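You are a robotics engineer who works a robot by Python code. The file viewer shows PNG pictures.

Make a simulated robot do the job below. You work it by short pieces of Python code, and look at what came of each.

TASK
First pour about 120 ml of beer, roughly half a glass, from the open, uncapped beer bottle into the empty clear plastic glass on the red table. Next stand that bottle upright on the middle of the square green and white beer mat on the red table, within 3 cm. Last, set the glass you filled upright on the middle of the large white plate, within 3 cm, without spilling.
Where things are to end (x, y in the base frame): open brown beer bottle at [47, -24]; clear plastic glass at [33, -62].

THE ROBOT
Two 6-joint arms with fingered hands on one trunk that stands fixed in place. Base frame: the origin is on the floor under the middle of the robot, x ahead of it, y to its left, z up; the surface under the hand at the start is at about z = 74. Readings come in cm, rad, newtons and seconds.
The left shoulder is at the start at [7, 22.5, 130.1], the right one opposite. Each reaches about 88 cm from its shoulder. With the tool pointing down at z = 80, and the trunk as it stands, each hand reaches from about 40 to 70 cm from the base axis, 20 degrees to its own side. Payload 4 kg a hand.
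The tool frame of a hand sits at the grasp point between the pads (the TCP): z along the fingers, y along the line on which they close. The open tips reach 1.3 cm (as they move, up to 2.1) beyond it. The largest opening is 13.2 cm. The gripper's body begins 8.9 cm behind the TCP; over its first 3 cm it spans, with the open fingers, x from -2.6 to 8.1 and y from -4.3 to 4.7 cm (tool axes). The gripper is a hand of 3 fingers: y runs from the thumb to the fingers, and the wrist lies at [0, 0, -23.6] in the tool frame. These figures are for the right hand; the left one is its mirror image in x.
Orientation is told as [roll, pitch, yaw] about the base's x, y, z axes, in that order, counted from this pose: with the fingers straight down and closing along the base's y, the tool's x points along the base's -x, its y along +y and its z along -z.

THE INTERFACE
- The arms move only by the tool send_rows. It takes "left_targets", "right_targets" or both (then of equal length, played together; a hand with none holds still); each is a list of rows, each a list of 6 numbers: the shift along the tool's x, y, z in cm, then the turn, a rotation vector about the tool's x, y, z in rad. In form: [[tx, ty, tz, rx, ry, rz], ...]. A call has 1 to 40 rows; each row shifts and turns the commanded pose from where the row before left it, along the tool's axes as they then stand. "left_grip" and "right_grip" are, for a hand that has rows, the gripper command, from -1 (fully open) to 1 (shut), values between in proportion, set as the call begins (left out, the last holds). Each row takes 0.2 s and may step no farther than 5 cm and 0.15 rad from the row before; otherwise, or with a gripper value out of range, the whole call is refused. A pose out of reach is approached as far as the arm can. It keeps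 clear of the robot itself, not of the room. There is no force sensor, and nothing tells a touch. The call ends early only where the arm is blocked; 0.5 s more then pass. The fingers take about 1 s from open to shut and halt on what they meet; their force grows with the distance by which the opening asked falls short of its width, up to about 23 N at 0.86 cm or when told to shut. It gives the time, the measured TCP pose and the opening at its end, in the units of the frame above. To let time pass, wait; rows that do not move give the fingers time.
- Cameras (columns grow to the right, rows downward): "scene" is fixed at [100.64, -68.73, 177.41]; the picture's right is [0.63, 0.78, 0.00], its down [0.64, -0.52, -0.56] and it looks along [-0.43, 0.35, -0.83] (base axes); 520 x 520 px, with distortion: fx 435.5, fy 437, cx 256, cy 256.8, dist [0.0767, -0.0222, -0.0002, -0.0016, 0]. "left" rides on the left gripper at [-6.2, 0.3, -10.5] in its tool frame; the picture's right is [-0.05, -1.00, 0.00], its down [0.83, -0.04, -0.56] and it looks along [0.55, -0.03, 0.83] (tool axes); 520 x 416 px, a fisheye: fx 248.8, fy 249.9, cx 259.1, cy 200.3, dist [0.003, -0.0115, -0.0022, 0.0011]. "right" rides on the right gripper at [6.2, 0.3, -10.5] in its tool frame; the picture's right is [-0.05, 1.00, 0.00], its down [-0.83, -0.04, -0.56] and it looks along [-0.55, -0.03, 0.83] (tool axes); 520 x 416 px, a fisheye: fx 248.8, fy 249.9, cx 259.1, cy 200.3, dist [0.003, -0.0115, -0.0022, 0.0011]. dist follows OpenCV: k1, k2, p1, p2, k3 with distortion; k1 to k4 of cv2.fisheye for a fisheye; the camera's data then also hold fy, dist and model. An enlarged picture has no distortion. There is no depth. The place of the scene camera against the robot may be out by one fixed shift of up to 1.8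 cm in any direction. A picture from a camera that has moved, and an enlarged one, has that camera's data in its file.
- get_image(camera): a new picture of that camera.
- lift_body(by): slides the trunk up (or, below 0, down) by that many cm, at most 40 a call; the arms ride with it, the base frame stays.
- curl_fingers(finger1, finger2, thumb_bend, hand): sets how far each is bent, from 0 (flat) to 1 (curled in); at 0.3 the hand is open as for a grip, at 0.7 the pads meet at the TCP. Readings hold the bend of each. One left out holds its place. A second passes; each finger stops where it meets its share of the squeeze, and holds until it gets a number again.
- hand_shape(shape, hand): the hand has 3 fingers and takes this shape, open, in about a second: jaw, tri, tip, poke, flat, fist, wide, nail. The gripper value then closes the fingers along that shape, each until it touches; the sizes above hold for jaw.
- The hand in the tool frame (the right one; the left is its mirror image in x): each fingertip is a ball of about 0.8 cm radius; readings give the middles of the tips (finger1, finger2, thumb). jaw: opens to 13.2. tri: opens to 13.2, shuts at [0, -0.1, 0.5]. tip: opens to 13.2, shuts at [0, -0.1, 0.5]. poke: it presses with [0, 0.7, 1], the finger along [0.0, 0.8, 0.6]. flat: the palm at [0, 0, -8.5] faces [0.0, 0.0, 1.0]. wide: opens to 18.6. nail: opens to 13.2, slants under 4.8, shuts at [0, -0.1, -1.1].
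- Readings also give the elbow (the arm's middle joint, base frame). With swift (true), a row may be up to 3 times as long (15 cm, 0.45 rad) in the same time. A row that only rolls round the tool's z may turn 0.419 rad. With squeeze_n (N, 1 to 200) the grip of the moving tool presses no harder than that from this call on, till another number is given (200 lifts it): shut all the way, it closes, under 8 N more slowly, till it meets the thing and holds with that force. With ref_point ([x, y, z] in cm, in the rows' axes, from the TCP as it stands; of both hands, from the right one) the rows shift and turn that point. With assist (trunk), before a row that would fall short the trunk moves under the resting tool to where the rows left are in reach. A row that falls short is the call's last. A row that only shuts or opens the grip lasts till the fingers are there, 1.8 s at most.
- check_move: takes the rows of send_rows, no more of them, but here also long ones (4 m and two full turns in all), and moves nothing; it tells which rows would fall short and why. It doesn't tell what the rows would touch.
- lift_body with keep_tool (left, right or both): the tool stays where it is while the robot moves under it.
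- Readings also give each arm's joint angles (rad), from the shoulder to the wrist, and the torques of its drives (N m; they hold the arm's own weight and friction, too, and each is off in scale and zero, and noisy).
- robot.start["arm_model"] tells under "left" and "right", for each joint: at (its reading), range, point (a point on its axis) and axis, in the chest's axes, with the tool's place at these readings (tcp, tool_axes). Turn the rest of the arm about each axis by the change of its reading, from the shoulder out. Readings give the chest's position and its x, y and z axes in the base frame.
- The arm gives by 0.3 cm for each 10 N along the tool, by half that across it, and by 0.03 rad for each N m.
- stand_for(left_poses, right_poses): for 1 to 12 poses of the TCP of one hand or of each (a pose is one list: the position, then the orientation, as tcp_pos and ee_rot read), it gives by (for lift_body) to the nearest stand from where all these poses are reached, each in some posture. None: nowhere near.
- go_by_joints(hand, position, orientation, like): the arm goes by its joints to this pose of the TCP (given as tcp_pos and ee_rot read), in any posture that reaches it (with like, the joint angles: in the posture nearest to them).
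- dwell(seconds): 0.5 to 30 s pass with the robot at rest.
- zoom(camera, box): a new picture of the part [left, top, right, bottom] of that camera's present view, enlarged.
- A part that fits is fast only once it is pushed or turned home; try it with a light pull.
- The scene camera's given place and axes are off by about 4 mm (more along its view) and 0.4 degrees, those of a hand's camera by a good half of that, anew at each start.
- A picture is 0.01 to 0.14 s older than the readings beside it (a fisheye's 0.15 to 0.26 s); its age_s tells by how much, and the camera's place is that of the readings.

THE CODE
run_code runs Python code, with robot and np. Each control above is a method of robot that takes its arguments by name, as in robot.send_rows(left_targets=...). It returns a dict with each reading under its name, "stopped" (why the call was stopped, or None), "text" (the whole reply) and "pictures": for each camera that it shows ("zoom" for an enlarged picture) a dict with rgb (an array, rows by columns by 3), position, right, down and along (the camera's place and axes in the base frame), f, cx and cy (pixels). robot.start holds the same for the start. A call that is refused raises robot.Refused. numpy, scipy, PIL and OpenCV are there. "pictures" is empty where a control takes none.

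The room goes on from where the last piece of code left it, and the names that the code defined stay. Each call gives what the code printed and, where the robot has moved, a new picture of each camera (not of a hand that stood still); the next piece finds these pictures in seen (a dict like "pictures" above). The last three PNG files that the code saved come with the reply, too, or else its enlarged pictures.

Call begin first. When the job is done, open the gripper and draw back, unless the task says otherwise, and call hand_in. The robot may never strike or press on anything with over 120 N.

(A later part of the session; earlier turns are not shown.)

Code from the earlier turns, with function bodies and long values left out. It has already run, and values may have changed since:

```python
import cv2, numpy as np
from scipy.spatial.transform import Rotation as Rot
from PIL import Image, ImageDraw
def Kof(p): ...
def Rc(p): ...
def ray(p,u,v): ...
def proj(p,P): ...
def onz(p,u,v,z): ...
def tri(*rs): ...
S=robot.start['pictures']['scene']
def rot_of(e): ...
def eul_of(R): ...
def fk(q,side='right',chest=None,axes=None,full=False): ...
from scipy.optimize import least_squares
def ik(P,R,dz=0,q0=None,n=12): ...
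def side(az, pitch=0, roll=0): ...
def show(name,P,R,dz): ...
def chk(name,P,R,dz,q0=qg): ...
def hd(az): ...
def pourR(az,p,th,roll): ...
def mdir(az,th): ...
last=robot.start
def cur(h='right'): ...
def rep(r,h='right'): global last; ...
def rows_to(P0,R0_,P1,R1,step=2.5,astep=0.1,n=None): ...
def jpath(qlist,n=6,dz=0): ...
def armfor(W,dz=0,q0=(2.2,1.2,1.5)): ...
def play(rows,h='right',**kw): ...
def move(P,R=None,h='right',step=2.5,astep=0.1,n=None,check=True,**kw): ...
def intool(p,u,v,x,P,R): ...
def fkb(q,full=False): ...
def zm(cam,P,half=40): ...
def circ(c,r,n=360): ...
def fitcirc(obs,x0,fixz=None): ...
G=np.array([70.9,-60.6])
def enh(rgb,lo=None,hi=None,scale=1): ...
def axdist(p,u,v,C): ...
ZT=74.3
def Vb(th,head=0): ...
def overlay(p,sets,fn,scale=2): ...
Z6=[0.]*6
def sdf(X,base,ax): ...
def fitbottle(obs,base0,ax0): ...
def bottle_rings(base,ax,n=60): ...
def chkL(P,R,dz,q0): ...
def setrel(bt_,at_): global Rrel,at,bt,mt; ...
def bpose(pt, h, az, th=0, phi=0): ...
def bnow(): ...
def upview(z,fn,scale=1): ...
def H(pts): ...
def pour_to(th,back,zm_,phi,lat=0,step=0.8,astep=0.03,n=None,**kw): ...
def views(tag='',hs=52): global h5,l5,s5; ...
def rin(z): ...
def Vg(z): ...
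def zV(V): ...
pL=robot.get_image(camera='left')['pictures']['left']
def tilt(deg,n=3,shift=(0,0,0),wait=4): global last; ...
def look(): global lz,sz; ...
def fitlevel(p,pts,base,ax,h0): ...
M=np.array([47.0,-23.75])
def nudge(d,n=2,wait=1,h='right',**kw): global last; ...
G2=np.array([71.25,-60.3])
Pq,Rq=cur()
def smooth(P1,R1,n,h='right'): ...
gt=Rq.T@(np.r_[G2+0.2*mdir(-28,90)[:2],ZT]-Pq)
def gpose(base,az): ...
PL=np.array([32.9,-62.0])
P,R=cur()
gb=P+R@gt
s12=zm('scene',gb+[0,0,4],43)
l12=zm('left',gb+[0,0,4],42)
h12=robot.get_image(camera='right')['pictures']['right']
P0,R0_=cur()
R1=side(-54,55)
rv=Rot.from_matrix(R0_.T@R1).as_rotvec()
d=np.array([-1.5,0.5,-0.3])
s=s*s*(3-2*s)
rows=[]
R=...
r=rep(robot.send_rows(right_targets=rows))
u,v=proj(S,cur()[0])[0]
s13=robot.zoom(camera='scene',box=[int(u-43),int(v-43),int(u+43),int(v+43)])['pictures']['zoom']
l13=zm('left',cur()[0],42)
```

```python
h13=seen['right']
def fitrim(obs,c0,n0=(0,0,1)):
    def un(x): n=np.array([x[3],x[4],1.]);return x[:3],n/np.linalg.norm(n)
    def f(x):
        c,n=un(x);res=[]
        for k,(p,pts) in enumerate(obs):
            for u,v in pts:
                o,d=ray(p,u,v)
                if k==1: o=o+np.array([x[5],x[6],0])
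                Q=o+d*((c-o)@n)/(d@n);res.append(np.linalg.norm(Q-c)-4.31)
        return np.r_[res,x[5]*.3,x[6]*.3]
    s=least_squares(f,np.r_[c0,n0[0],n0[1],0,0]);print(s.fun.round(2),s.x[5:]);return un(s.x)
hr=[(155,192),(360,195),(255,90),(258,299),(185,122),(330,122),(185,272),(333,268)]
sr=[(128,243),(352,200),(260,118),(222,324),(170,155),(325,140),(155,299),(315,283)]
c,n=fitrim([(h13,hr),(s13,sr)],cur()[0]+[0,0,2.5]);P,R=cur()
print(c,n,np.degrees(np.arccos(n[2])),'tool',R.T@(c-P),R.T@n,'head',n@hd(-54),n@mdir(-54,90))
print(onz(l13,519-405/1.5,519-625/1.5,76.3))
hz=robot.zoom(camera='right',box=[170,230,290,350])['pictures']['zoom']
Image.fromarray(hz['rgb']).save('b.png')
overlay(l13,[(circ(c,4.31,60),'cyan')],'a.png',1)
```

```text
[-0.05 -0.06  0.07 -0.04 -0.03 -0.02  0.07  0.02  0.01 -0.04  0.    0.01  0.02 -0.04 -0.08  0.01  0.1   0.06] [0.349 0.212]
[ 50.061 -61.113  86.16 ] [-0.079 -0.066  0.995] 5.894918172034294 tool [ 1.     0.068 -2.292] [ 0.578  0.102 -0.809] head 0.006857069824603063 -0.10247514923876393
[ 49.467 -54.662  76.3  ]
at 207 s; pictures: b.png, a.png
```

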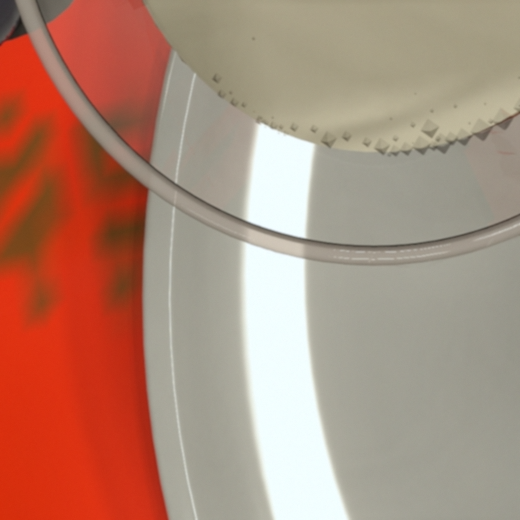

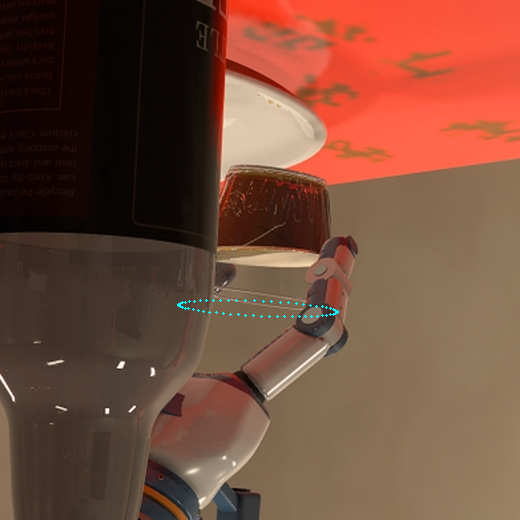

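```python
def setg(ct_,nt_):
    global ct,nt,Grel,gt
    ct=np.array(ct_);nt=np.array(nt_)/np.linalg.norm(nt_);gt=ct-6.9*nt
    zb_=np.array([0,0,1.])-nt*nt[2];zb_/=np.linalg.norm(zb_);Grel=np.c_[nt,np.cross(zb_,nt),zb_].T
setg(R.T@(c-P),R.T@n)
def gpose(base,az):
    R=side(az,0)@Grel;return np.array(base,float)-R@gt,R
r=smooth(*gpose(np.r_[PL,78.2],-104),24)
P,R=cur();print(P+R@gt,R@nt,last['right_fingertips'])
u,v=proj(S,P)[0]
s14=robot.zoom(camera='scene',box=[int(u-43),int(v-43),int(u+43),int(v+43)])['pictures']['zoom']
l14=zm('left',P,42);upview(l14,'a.png',1.5);Image.fromarray(s14['rgb']).save('b.png')
```

```text
t 214.9 stop None pos [32.73, -62.67, 82.49] rot [0.125, 0.622, 1.546] w 6.91 
  q [2.143, 1.216, 0.0, 1.791, 0.979, 1.023, 0.927] chest [2.43, 0.02, 125.95] elbow [18.2, -52.84, 129.63]
[ 32.96  -62.193  78.028] [0.    0.005 1.   ] [[1.28, 4.2, 0.48], [-1.22, 3.97, 0.51], [-0.01, -4.68, 0.34]]
at 215 s; pictures: scene, right, a.png, b.png
```

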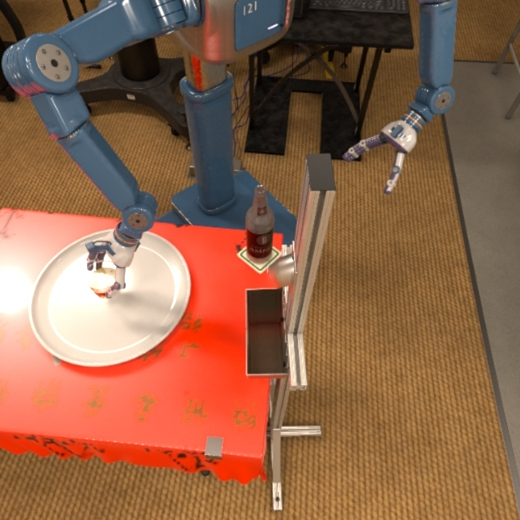

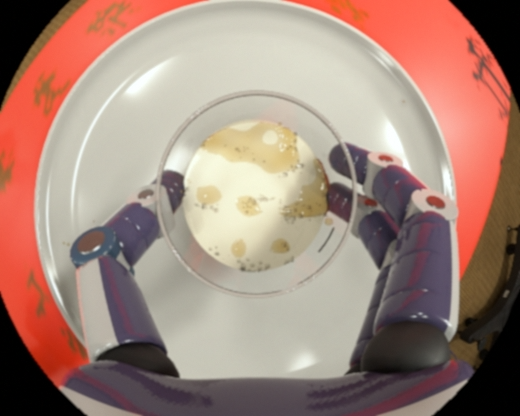

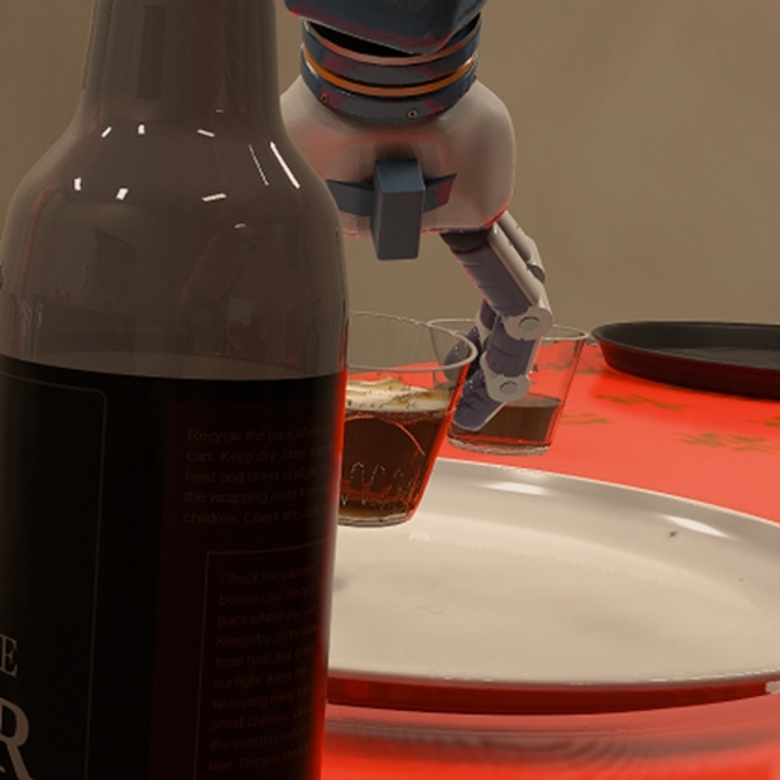

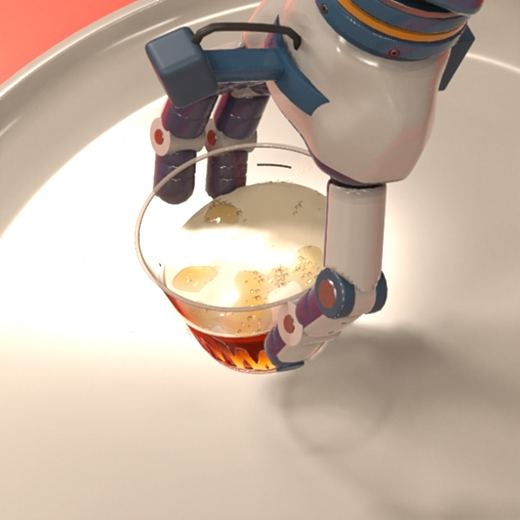

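```python
r=smooth(*gpose(np.r_[PL,75.8],-104),10)
def lookg():
    global s15,l15,h15
    P,R=cur();print('base',P+R@gt,R@nt,last['right_fingertips'],last['right_joint torques'])
    u,v=proj(S,np.r_[PL,78])[0]
    s15=robot.zoom(camera='scene',box=[int(u-35),int(v-35),int(u+35),int(v+35)])['pictures']['zoom']
    l15=zm('left',np.r_[PL,78],30);upview(l15,'a.png',1.5);Image.fromarray(s15['rgb']).save('b.png')
lookg()
```

```text
t 219.9 stop None pos [32.62, -62.34, 80.45] rot [0.129, 0.617, 1.541] w 6.98 
  q [2.005, 1.093, 0.0, 1.742, 1.026, 0.901, 1.028] chest [2.44, 0.04, 125.95] elbow [21.61, -51.01, 129.76]
base [ 32.839 -61.842  75.989] [0.003 0.    1.   ] [[1.28, 4.2, 0.48], [-1.22, 3.97, 0.51], [-0.01, -4.68, 0.34]] [9.04, -7.65, -2.41, -1.17, -0.29, 1.28, 0.93]
at 220 s; pictures: scene, right, a.png, b.png
```

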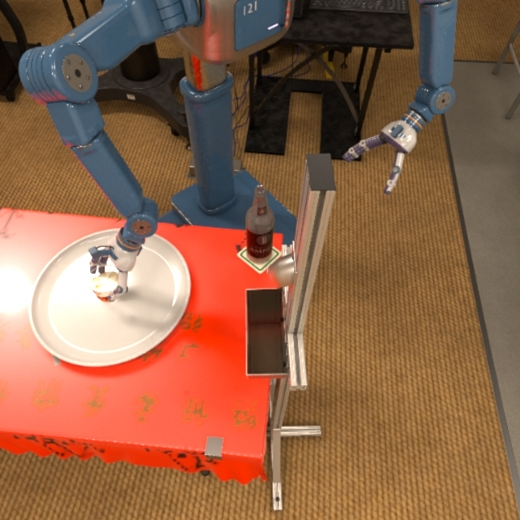

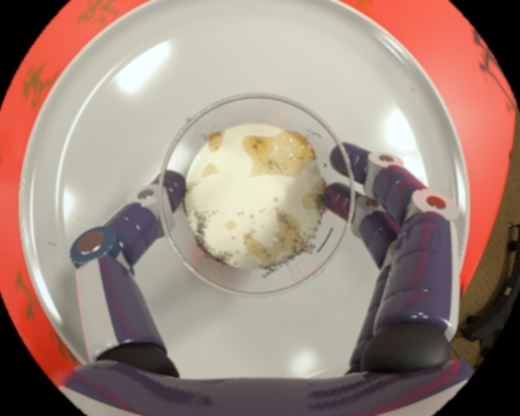

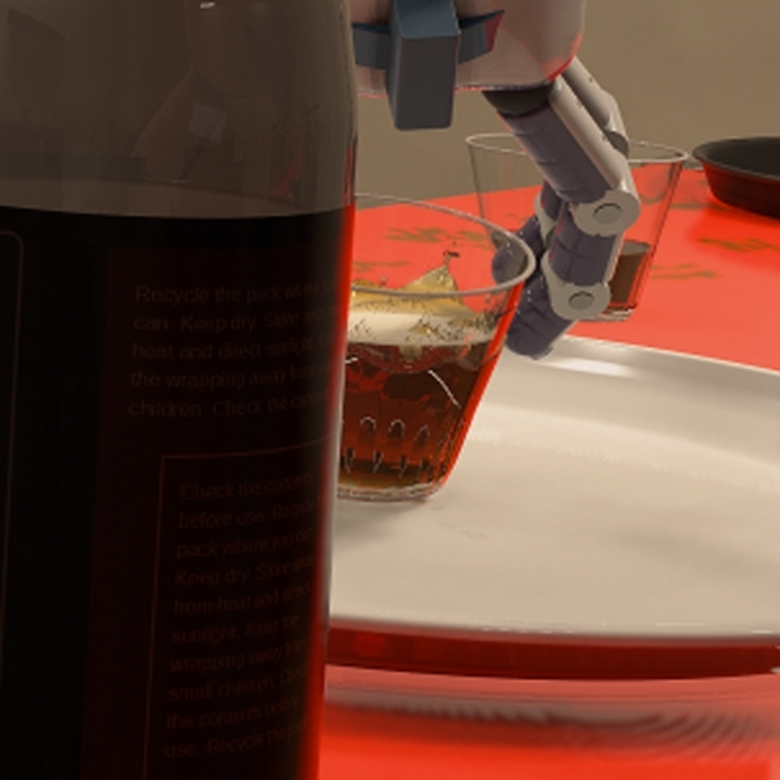

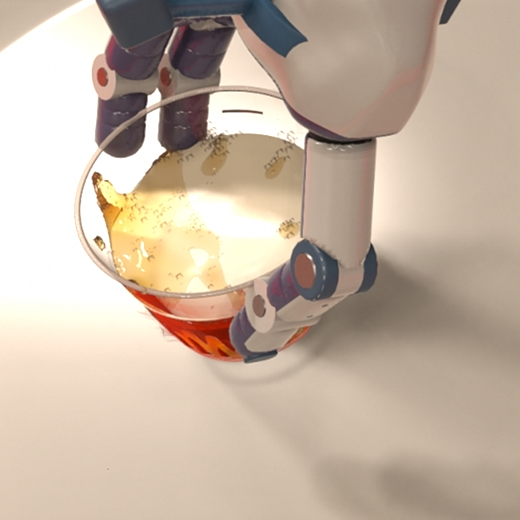

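```python
r=nudge([0,0,-0.7],n=7,wait=3)
lookg()
```

```text
base [ 32.729 -61.848  75.27 ] [ 0.003 -0.001  1.   ] [[1.28, 4.2, 0.48], [-1.22, 3.97, 0.51], [-0.01, -4.68, 0.34]] [6.87, -7.19, -2.47, -1.81, -0.32, 1.1, 0.82]
at 225 s; pictures: scene, right, a.png, b.png
```

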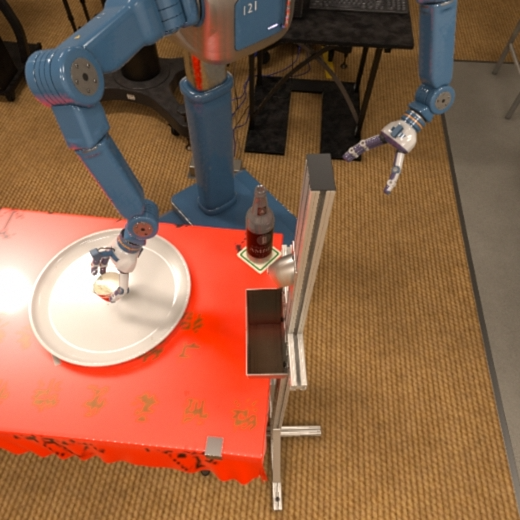

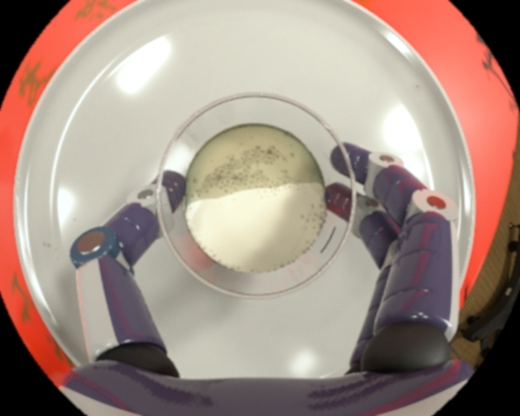

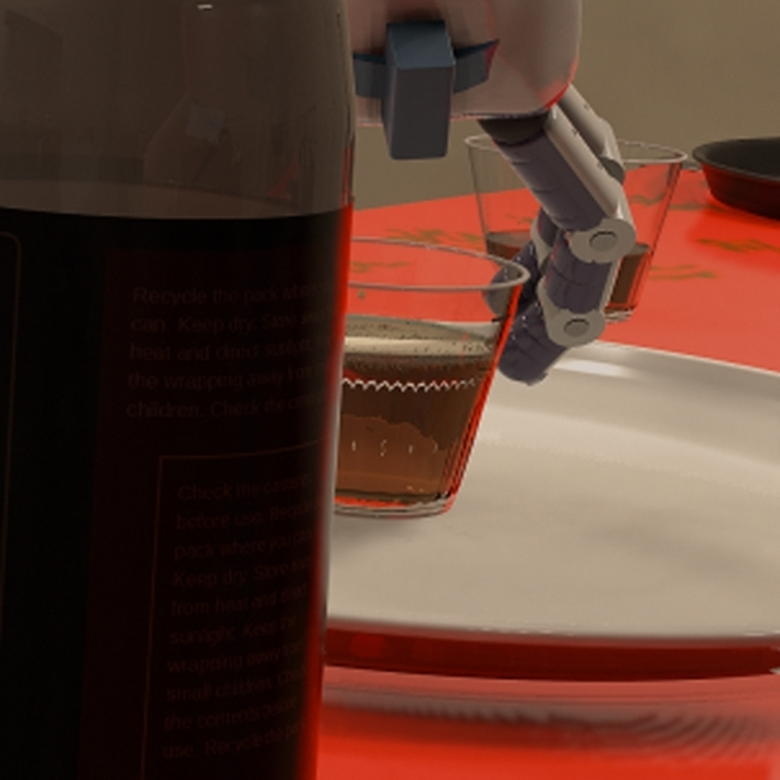

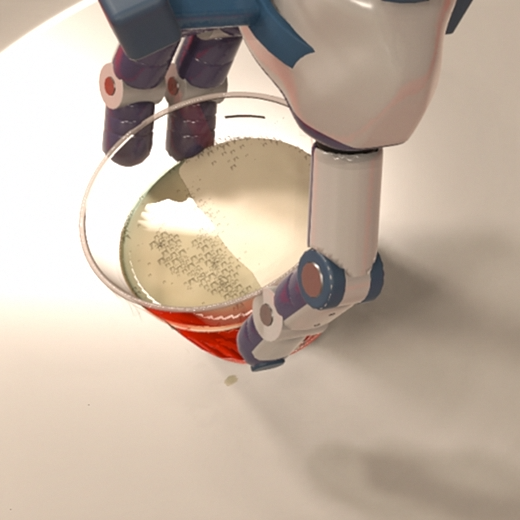

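```python
l15a=l15;s15a=s15
r=nudge([0,0,-0.22],n=3,wait=3)
lookg()
a=np.hstack([l15a['rgb'][::-1,::-1][130:400,200:400],l15['rgb'][::-1,::-1][130:400,200:400]]);Image.fromarray(a).resize((1200,810),Image.BICUBIC).save('a.png')
```

```text
base [ 32.79  -61.873  75.189] [0.003 0.    1.   ] [[1.17, 4.29, 0.43], [-1.22, 3.97, 0.51], [-0.01, -4.68, 0.34]] [8.23, -6.52, -2.82, -1.1, -0.45, 0.68, 0.84]
at 226 s; pictures: scene, b.png, a.png
```

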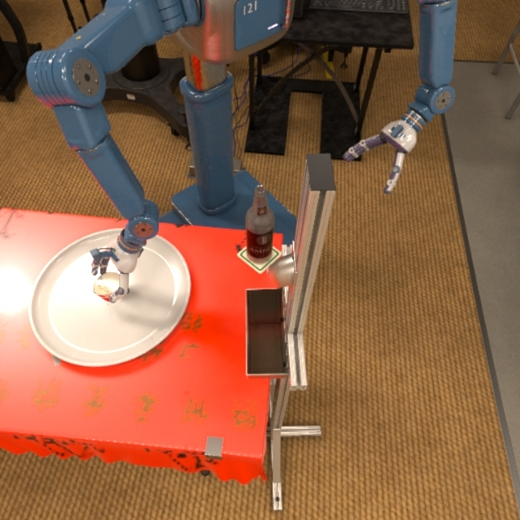

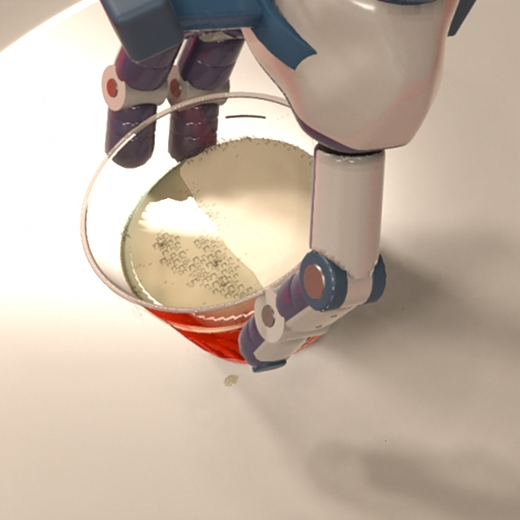

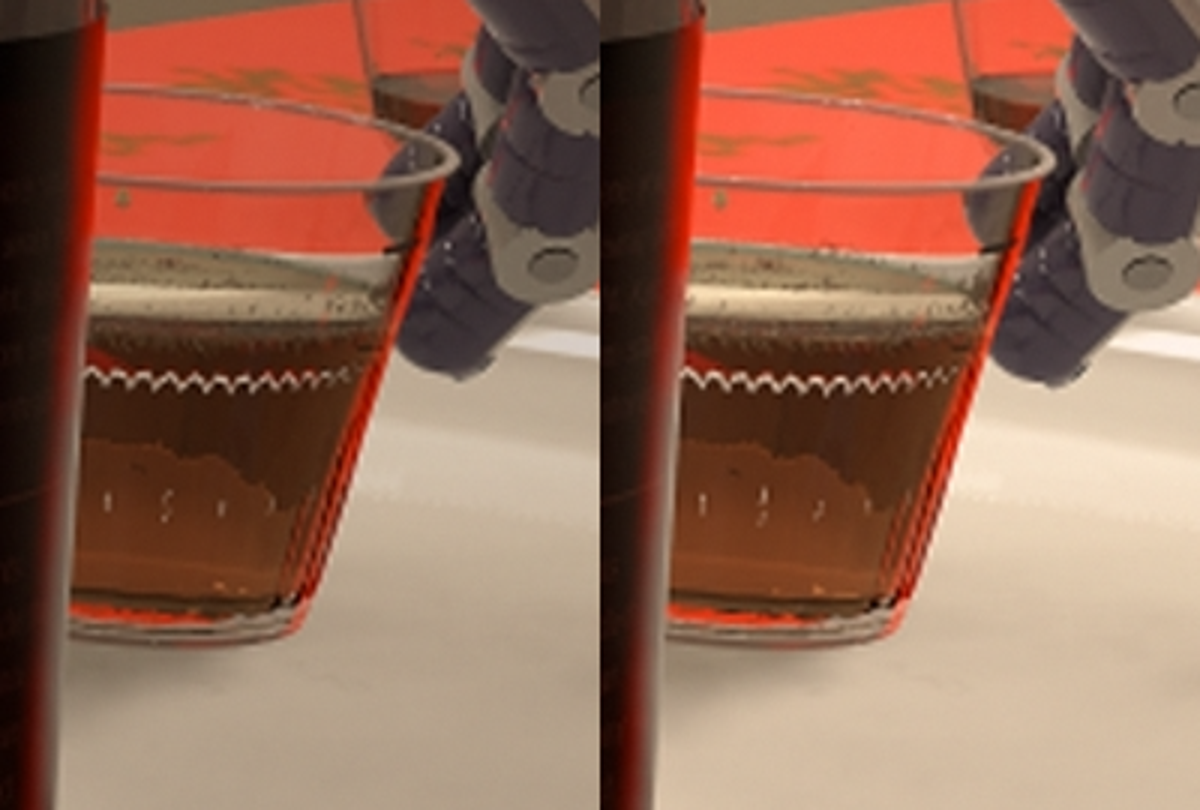

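```python
for g in (-0.16,-0.3,-0.55,-1):
    r=play([Z6]*3,right_grip=g);print(r['right_fingertips'])
lookg()
```

```text
t 227.2 stop None pos [32.66, -62.33, 79.61] rot [0.128, 0.615, 1.54] w 7.66 
  q [1.951, 1.045, 0.0, 1.721, 1.038, 0.855, 1.07] chest [2.48, 0.02, 125.97] elbow [23.27, -50.23, 129.53]
[[1.14, 4.55, 0.51], [-1.17, 4.63, 0.58], [0.07, -4.75, 0.38]]
t 228.4 stop None pos [32.65, -62.33, 79.61] rot [0.127, 0.616, 1.539] w 8.36 
  q [1.951, 1.045, 0.0, 1.721, 1.038, 0.855, 1.07] chest [2.47, 0.02, 125.97] elbow [23.27, -50.23, 129.53]
[[1.23, 5.17, 0.51], [-1.18, 5.03, 0.5], [-0.04, -5.17, 0.39]]
t 229.8 stop None pos [32.65, -62.33, 79.61] rot [0.127, 0.616, 1.539] w 9.88 
  q [1.951, 1.045, 0.0, 1.721, 1.038, 0.855, 1.07] chest [2.47, 0.02, 125.97] elbow [23.27, -50.23, 129.53]
[[1.22, 5.84, 0.5], [-1.13, 5.77, 0.5], [-0.03, -6.03, 0.4]]
t 231.2 stop None pos [32.65, -62.33, 79.61] rot [0.127, 0.616, 1.539] w 13.14 
  q [1.951, 1.045, 0.0, 1.721, 1.038, 0.855, 1.07] chest [2.47, 0.02, 125.97] elbow [23.27, -50.23, 129.53]
[[1.32, 7.43, 0.44], [-1.22, 7.45, 0.46], [-0.05, -7.6, 0.39]]
base [ 32.877 -61.828  75.15 ] [ 0.002 -0.001  1.   ] [[1.32, 7.43, 0.44], [-1.22, 7.45, 0.46], [-0.05, -7.6, 0.39]] [7.59, -6.9, -1.94, -1.49, -0.43, 1.31, 0.94]
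at 231 s; pictures: scene, right, a.png, b.png
```

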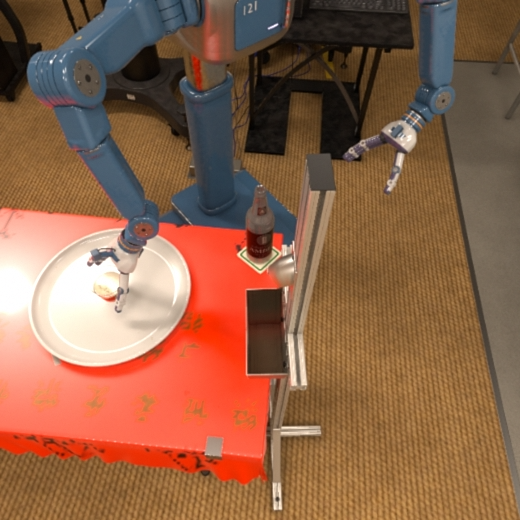

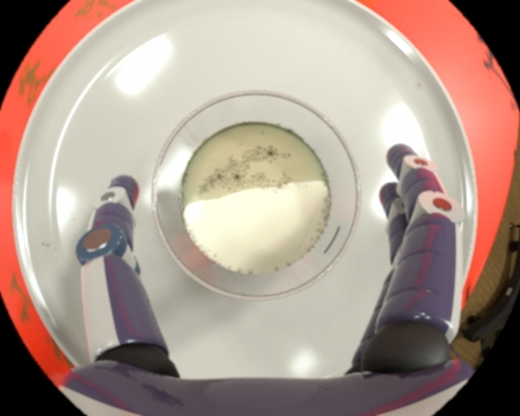

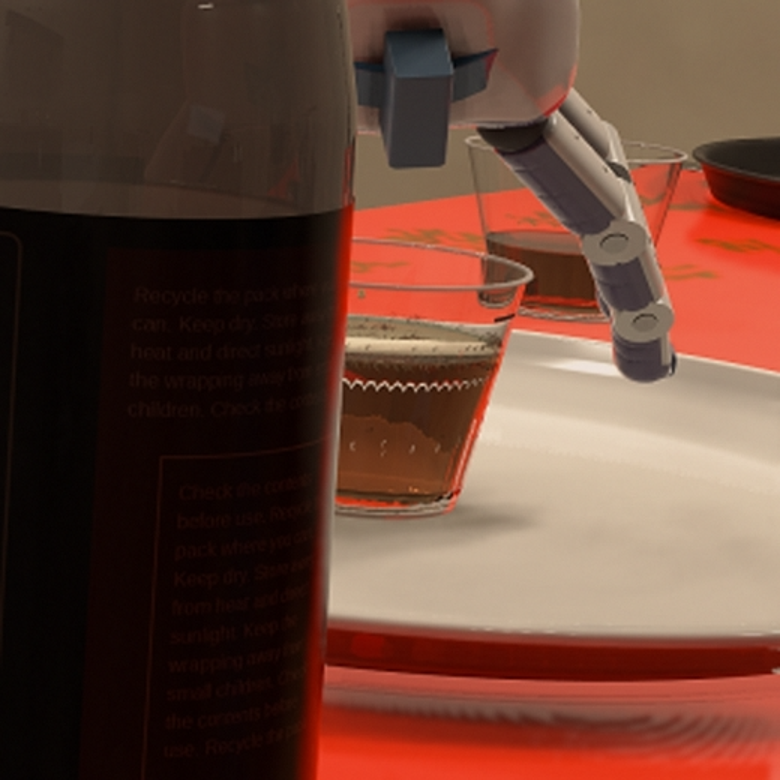

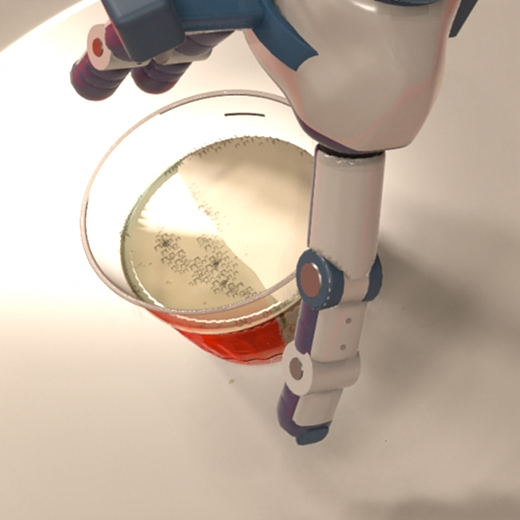

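```python
r=rep(robot.lift_body(by=3.8))
P,R=cur()
r=move(P+[2,7,7],side(-100,48),step=1.2,astep=0.04)
if r is None: r=move(P+[3,5,5],side(-104,45),step=1.2,astep=0.04)
if r: r=move(cur()[0]+[7,3,4],side(-100,45),step=1.2,astep=0.04)
r=move(cur('left')[0]+[-6,6,0],h='left')
r=rep(robot.dwell(seconds=4))
sF=zm('scene',np.r_[PL,77],95);sF2=zm('scene',np.r_[PL,78],35);lF=zm('left',np.r_[PL,78],30)
Image.fromarray(sF['rgb']).resize((1040,1040),Image.BICUBIC).save('a.png');Image.fromarray(sF2['rgb']).save('b.png');upview(lF,'c.png',1.5)
```

```text
t 232.3 stop None pos [32.61, -62.41, 83.23] rot [0.128, 0.617, 1.54] w 13.14 
  q [1.962, 1.059, 0.0, 1.724, 1.033, 0.864, 1.061] chest [2.53, 0.03, 129.53] elbow [22.78, -50.68, 133.01]
t 234.8 stop None pos [34.57, -55.37, 90.5] rot [0.004, 0.727, 1.402] w 13.14 
  q [2.152, 0.96, 0.0, 2.019, 1.026, 1.154, 1.342] chest [2.45, -0.01, 129.65] elbow [24.15, -48.94, 137.25]
t 236.8 stop None pos [41.67, -52.36, 94.4] rot [-0.004, 0.785, 1.392] w 13.14 
  q [2.14, 0.583, 0.0, 1.918, 1.367, 1.031, 1.325] chest [2.47, 0.02, 129.65] elbow [31.36, -40.26, 141.65]
t 238.8 stop None pos [48.04, 14.01, 95.7] rot [0.003, 0.879, 1.529] w 13.21 
  q [2.063, 0.353, 0.0, 1.792, 0.958, -0.846, 1.932] chest [2.46, -0.02, 129.65] elbow [35.12, 33.66, 141.47]
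t 242.8 stop None pos [41.8, -52.5, 94.28] rot [-0.005, 0.784, 1.394] w 13.14 
  q [2.142, 0.586, 0.0, 1.916, 1.365, 1.031, 1.321] chest [2.46, -0.0, 129.65] elbow [31.29, -40.45, 141.65]
at 243 s; pictures: scene, right, left, a.png, b.png, c.png
```

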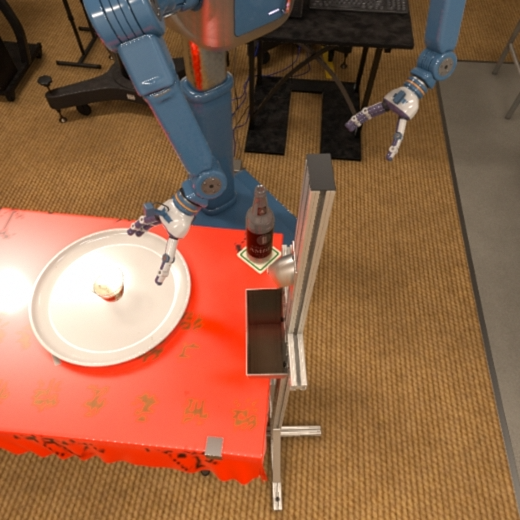

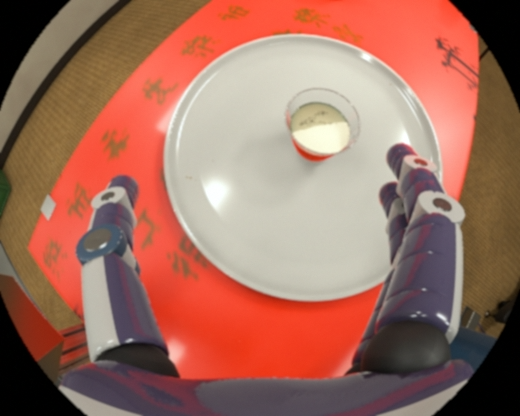

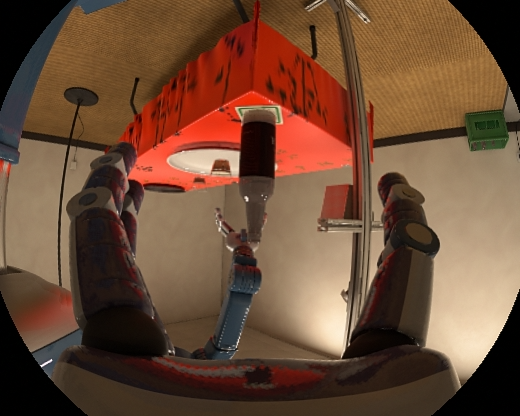

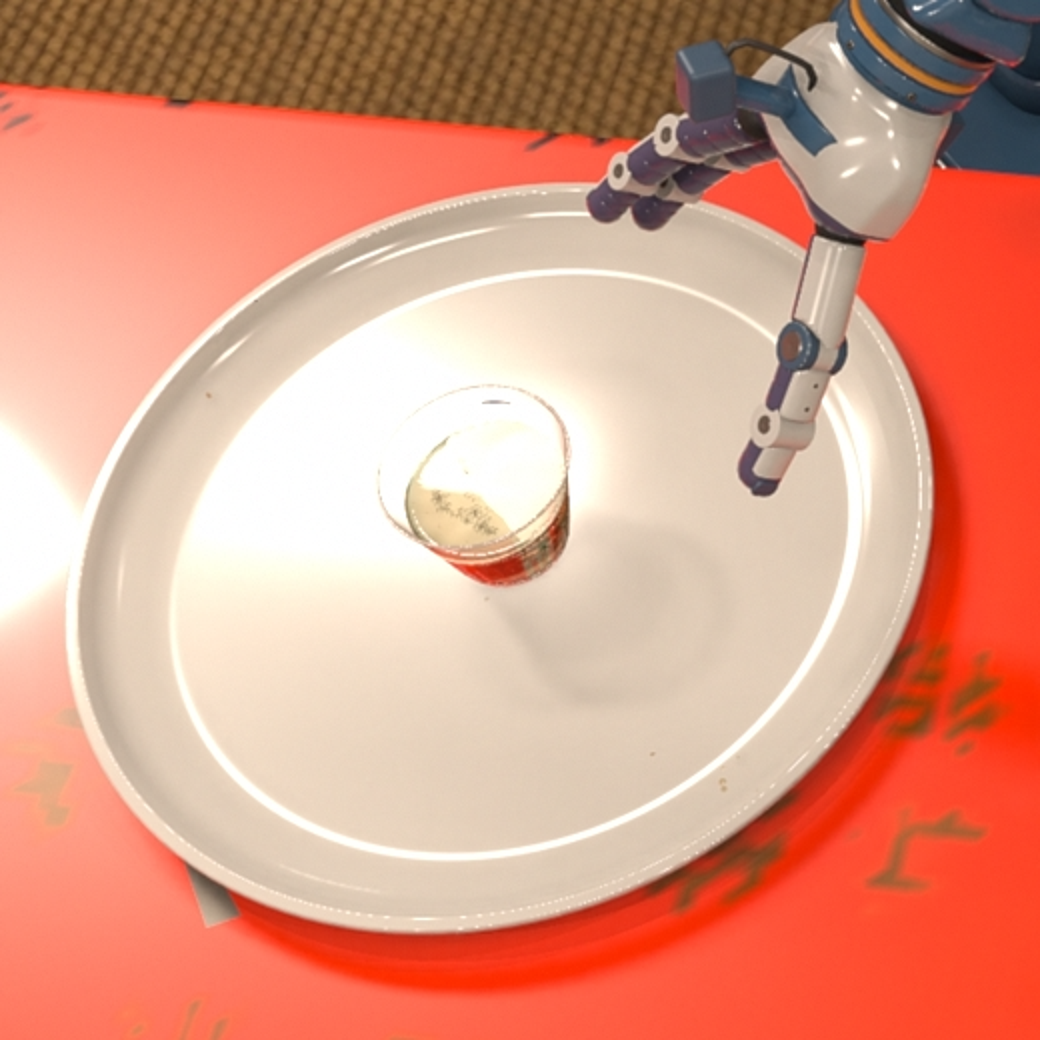

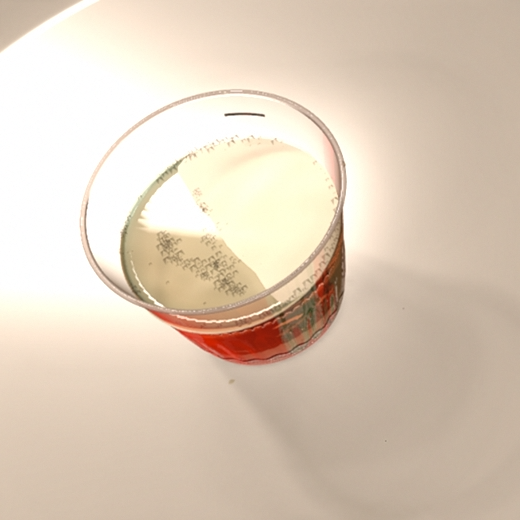

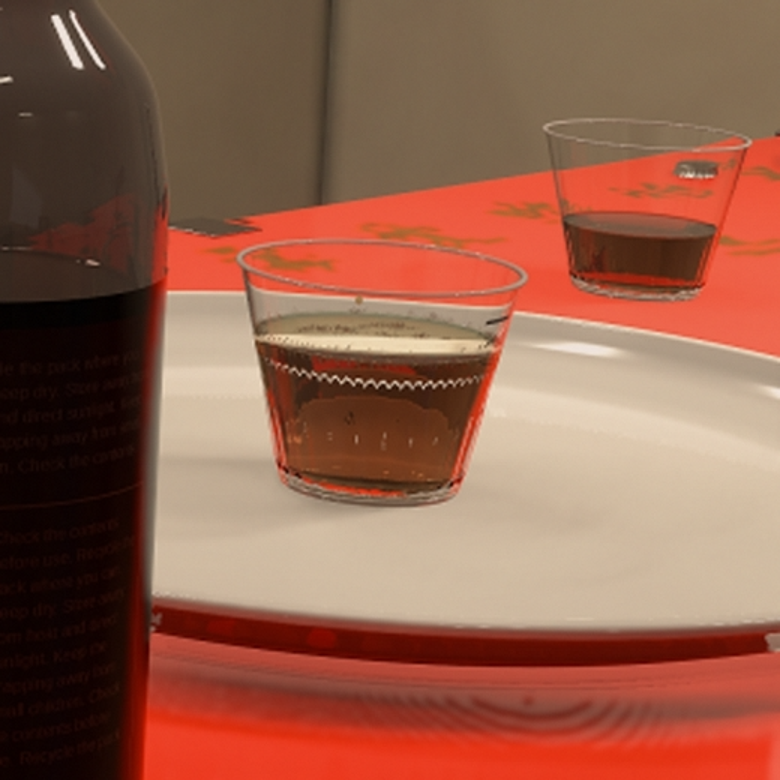

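```python
rimF=[(84,225),(344,185),(238,92),(190,314),(130,135),(305,112),(110,283),(300,275)]
print('glass rim',fitcirc([(sF2,rimF)],[33,-62,81.9,4.3],fixz=81.9))
print('plate rim',fitcirc([(sF,H([(67,620),(933,500),(560,182),(430,934),(200,335),(800,775),(160,845)]))],[33,-62,76.6,20],fixz=76.6))
sB=zm('scene',np.r_[M,84],52);lB=zm('left',np.r_[M,84],85)
overlay(sB,[(bottle_rings(np.r_[M,74.4],np.array([0,0,1.])),'lime')],'a.png',1)
upview(lB,'b.png',1)
sT=zm('scene',np.r_[G,74],60);Image.fromarray(sT['rgb']).save('c.png')
for v in (355,362): print(Vg(81.2-(v-293)/211*6.9))
```

```text
glass rim (array([ 32.422, -62.176,  81.9  ,   4.363]), np.float64(0.07012073175329103))
plate rim (array([ 32.261, -62.094,  76.6  ,  20.469]), np.float64(0.16121004577438214))
142.77322122534326
132.68489810852918
at 243 s; pictures: a.png, b.png, c.png
```

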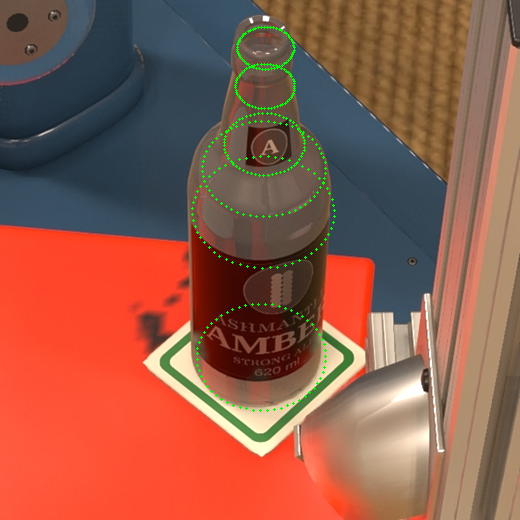

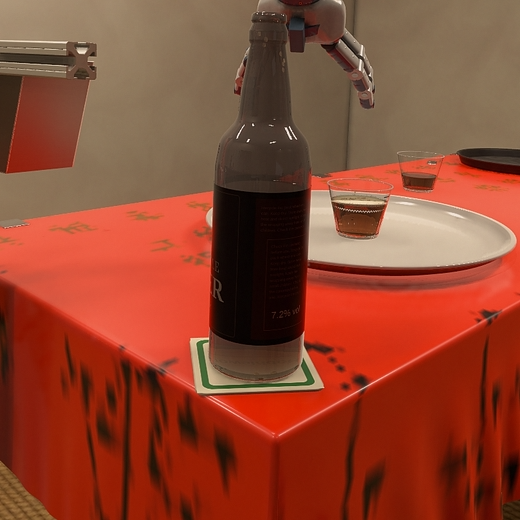

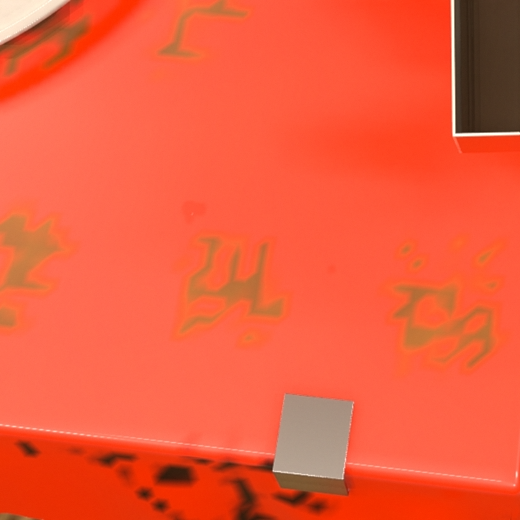

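Request:
hand_in()

```text
Handed in.
```

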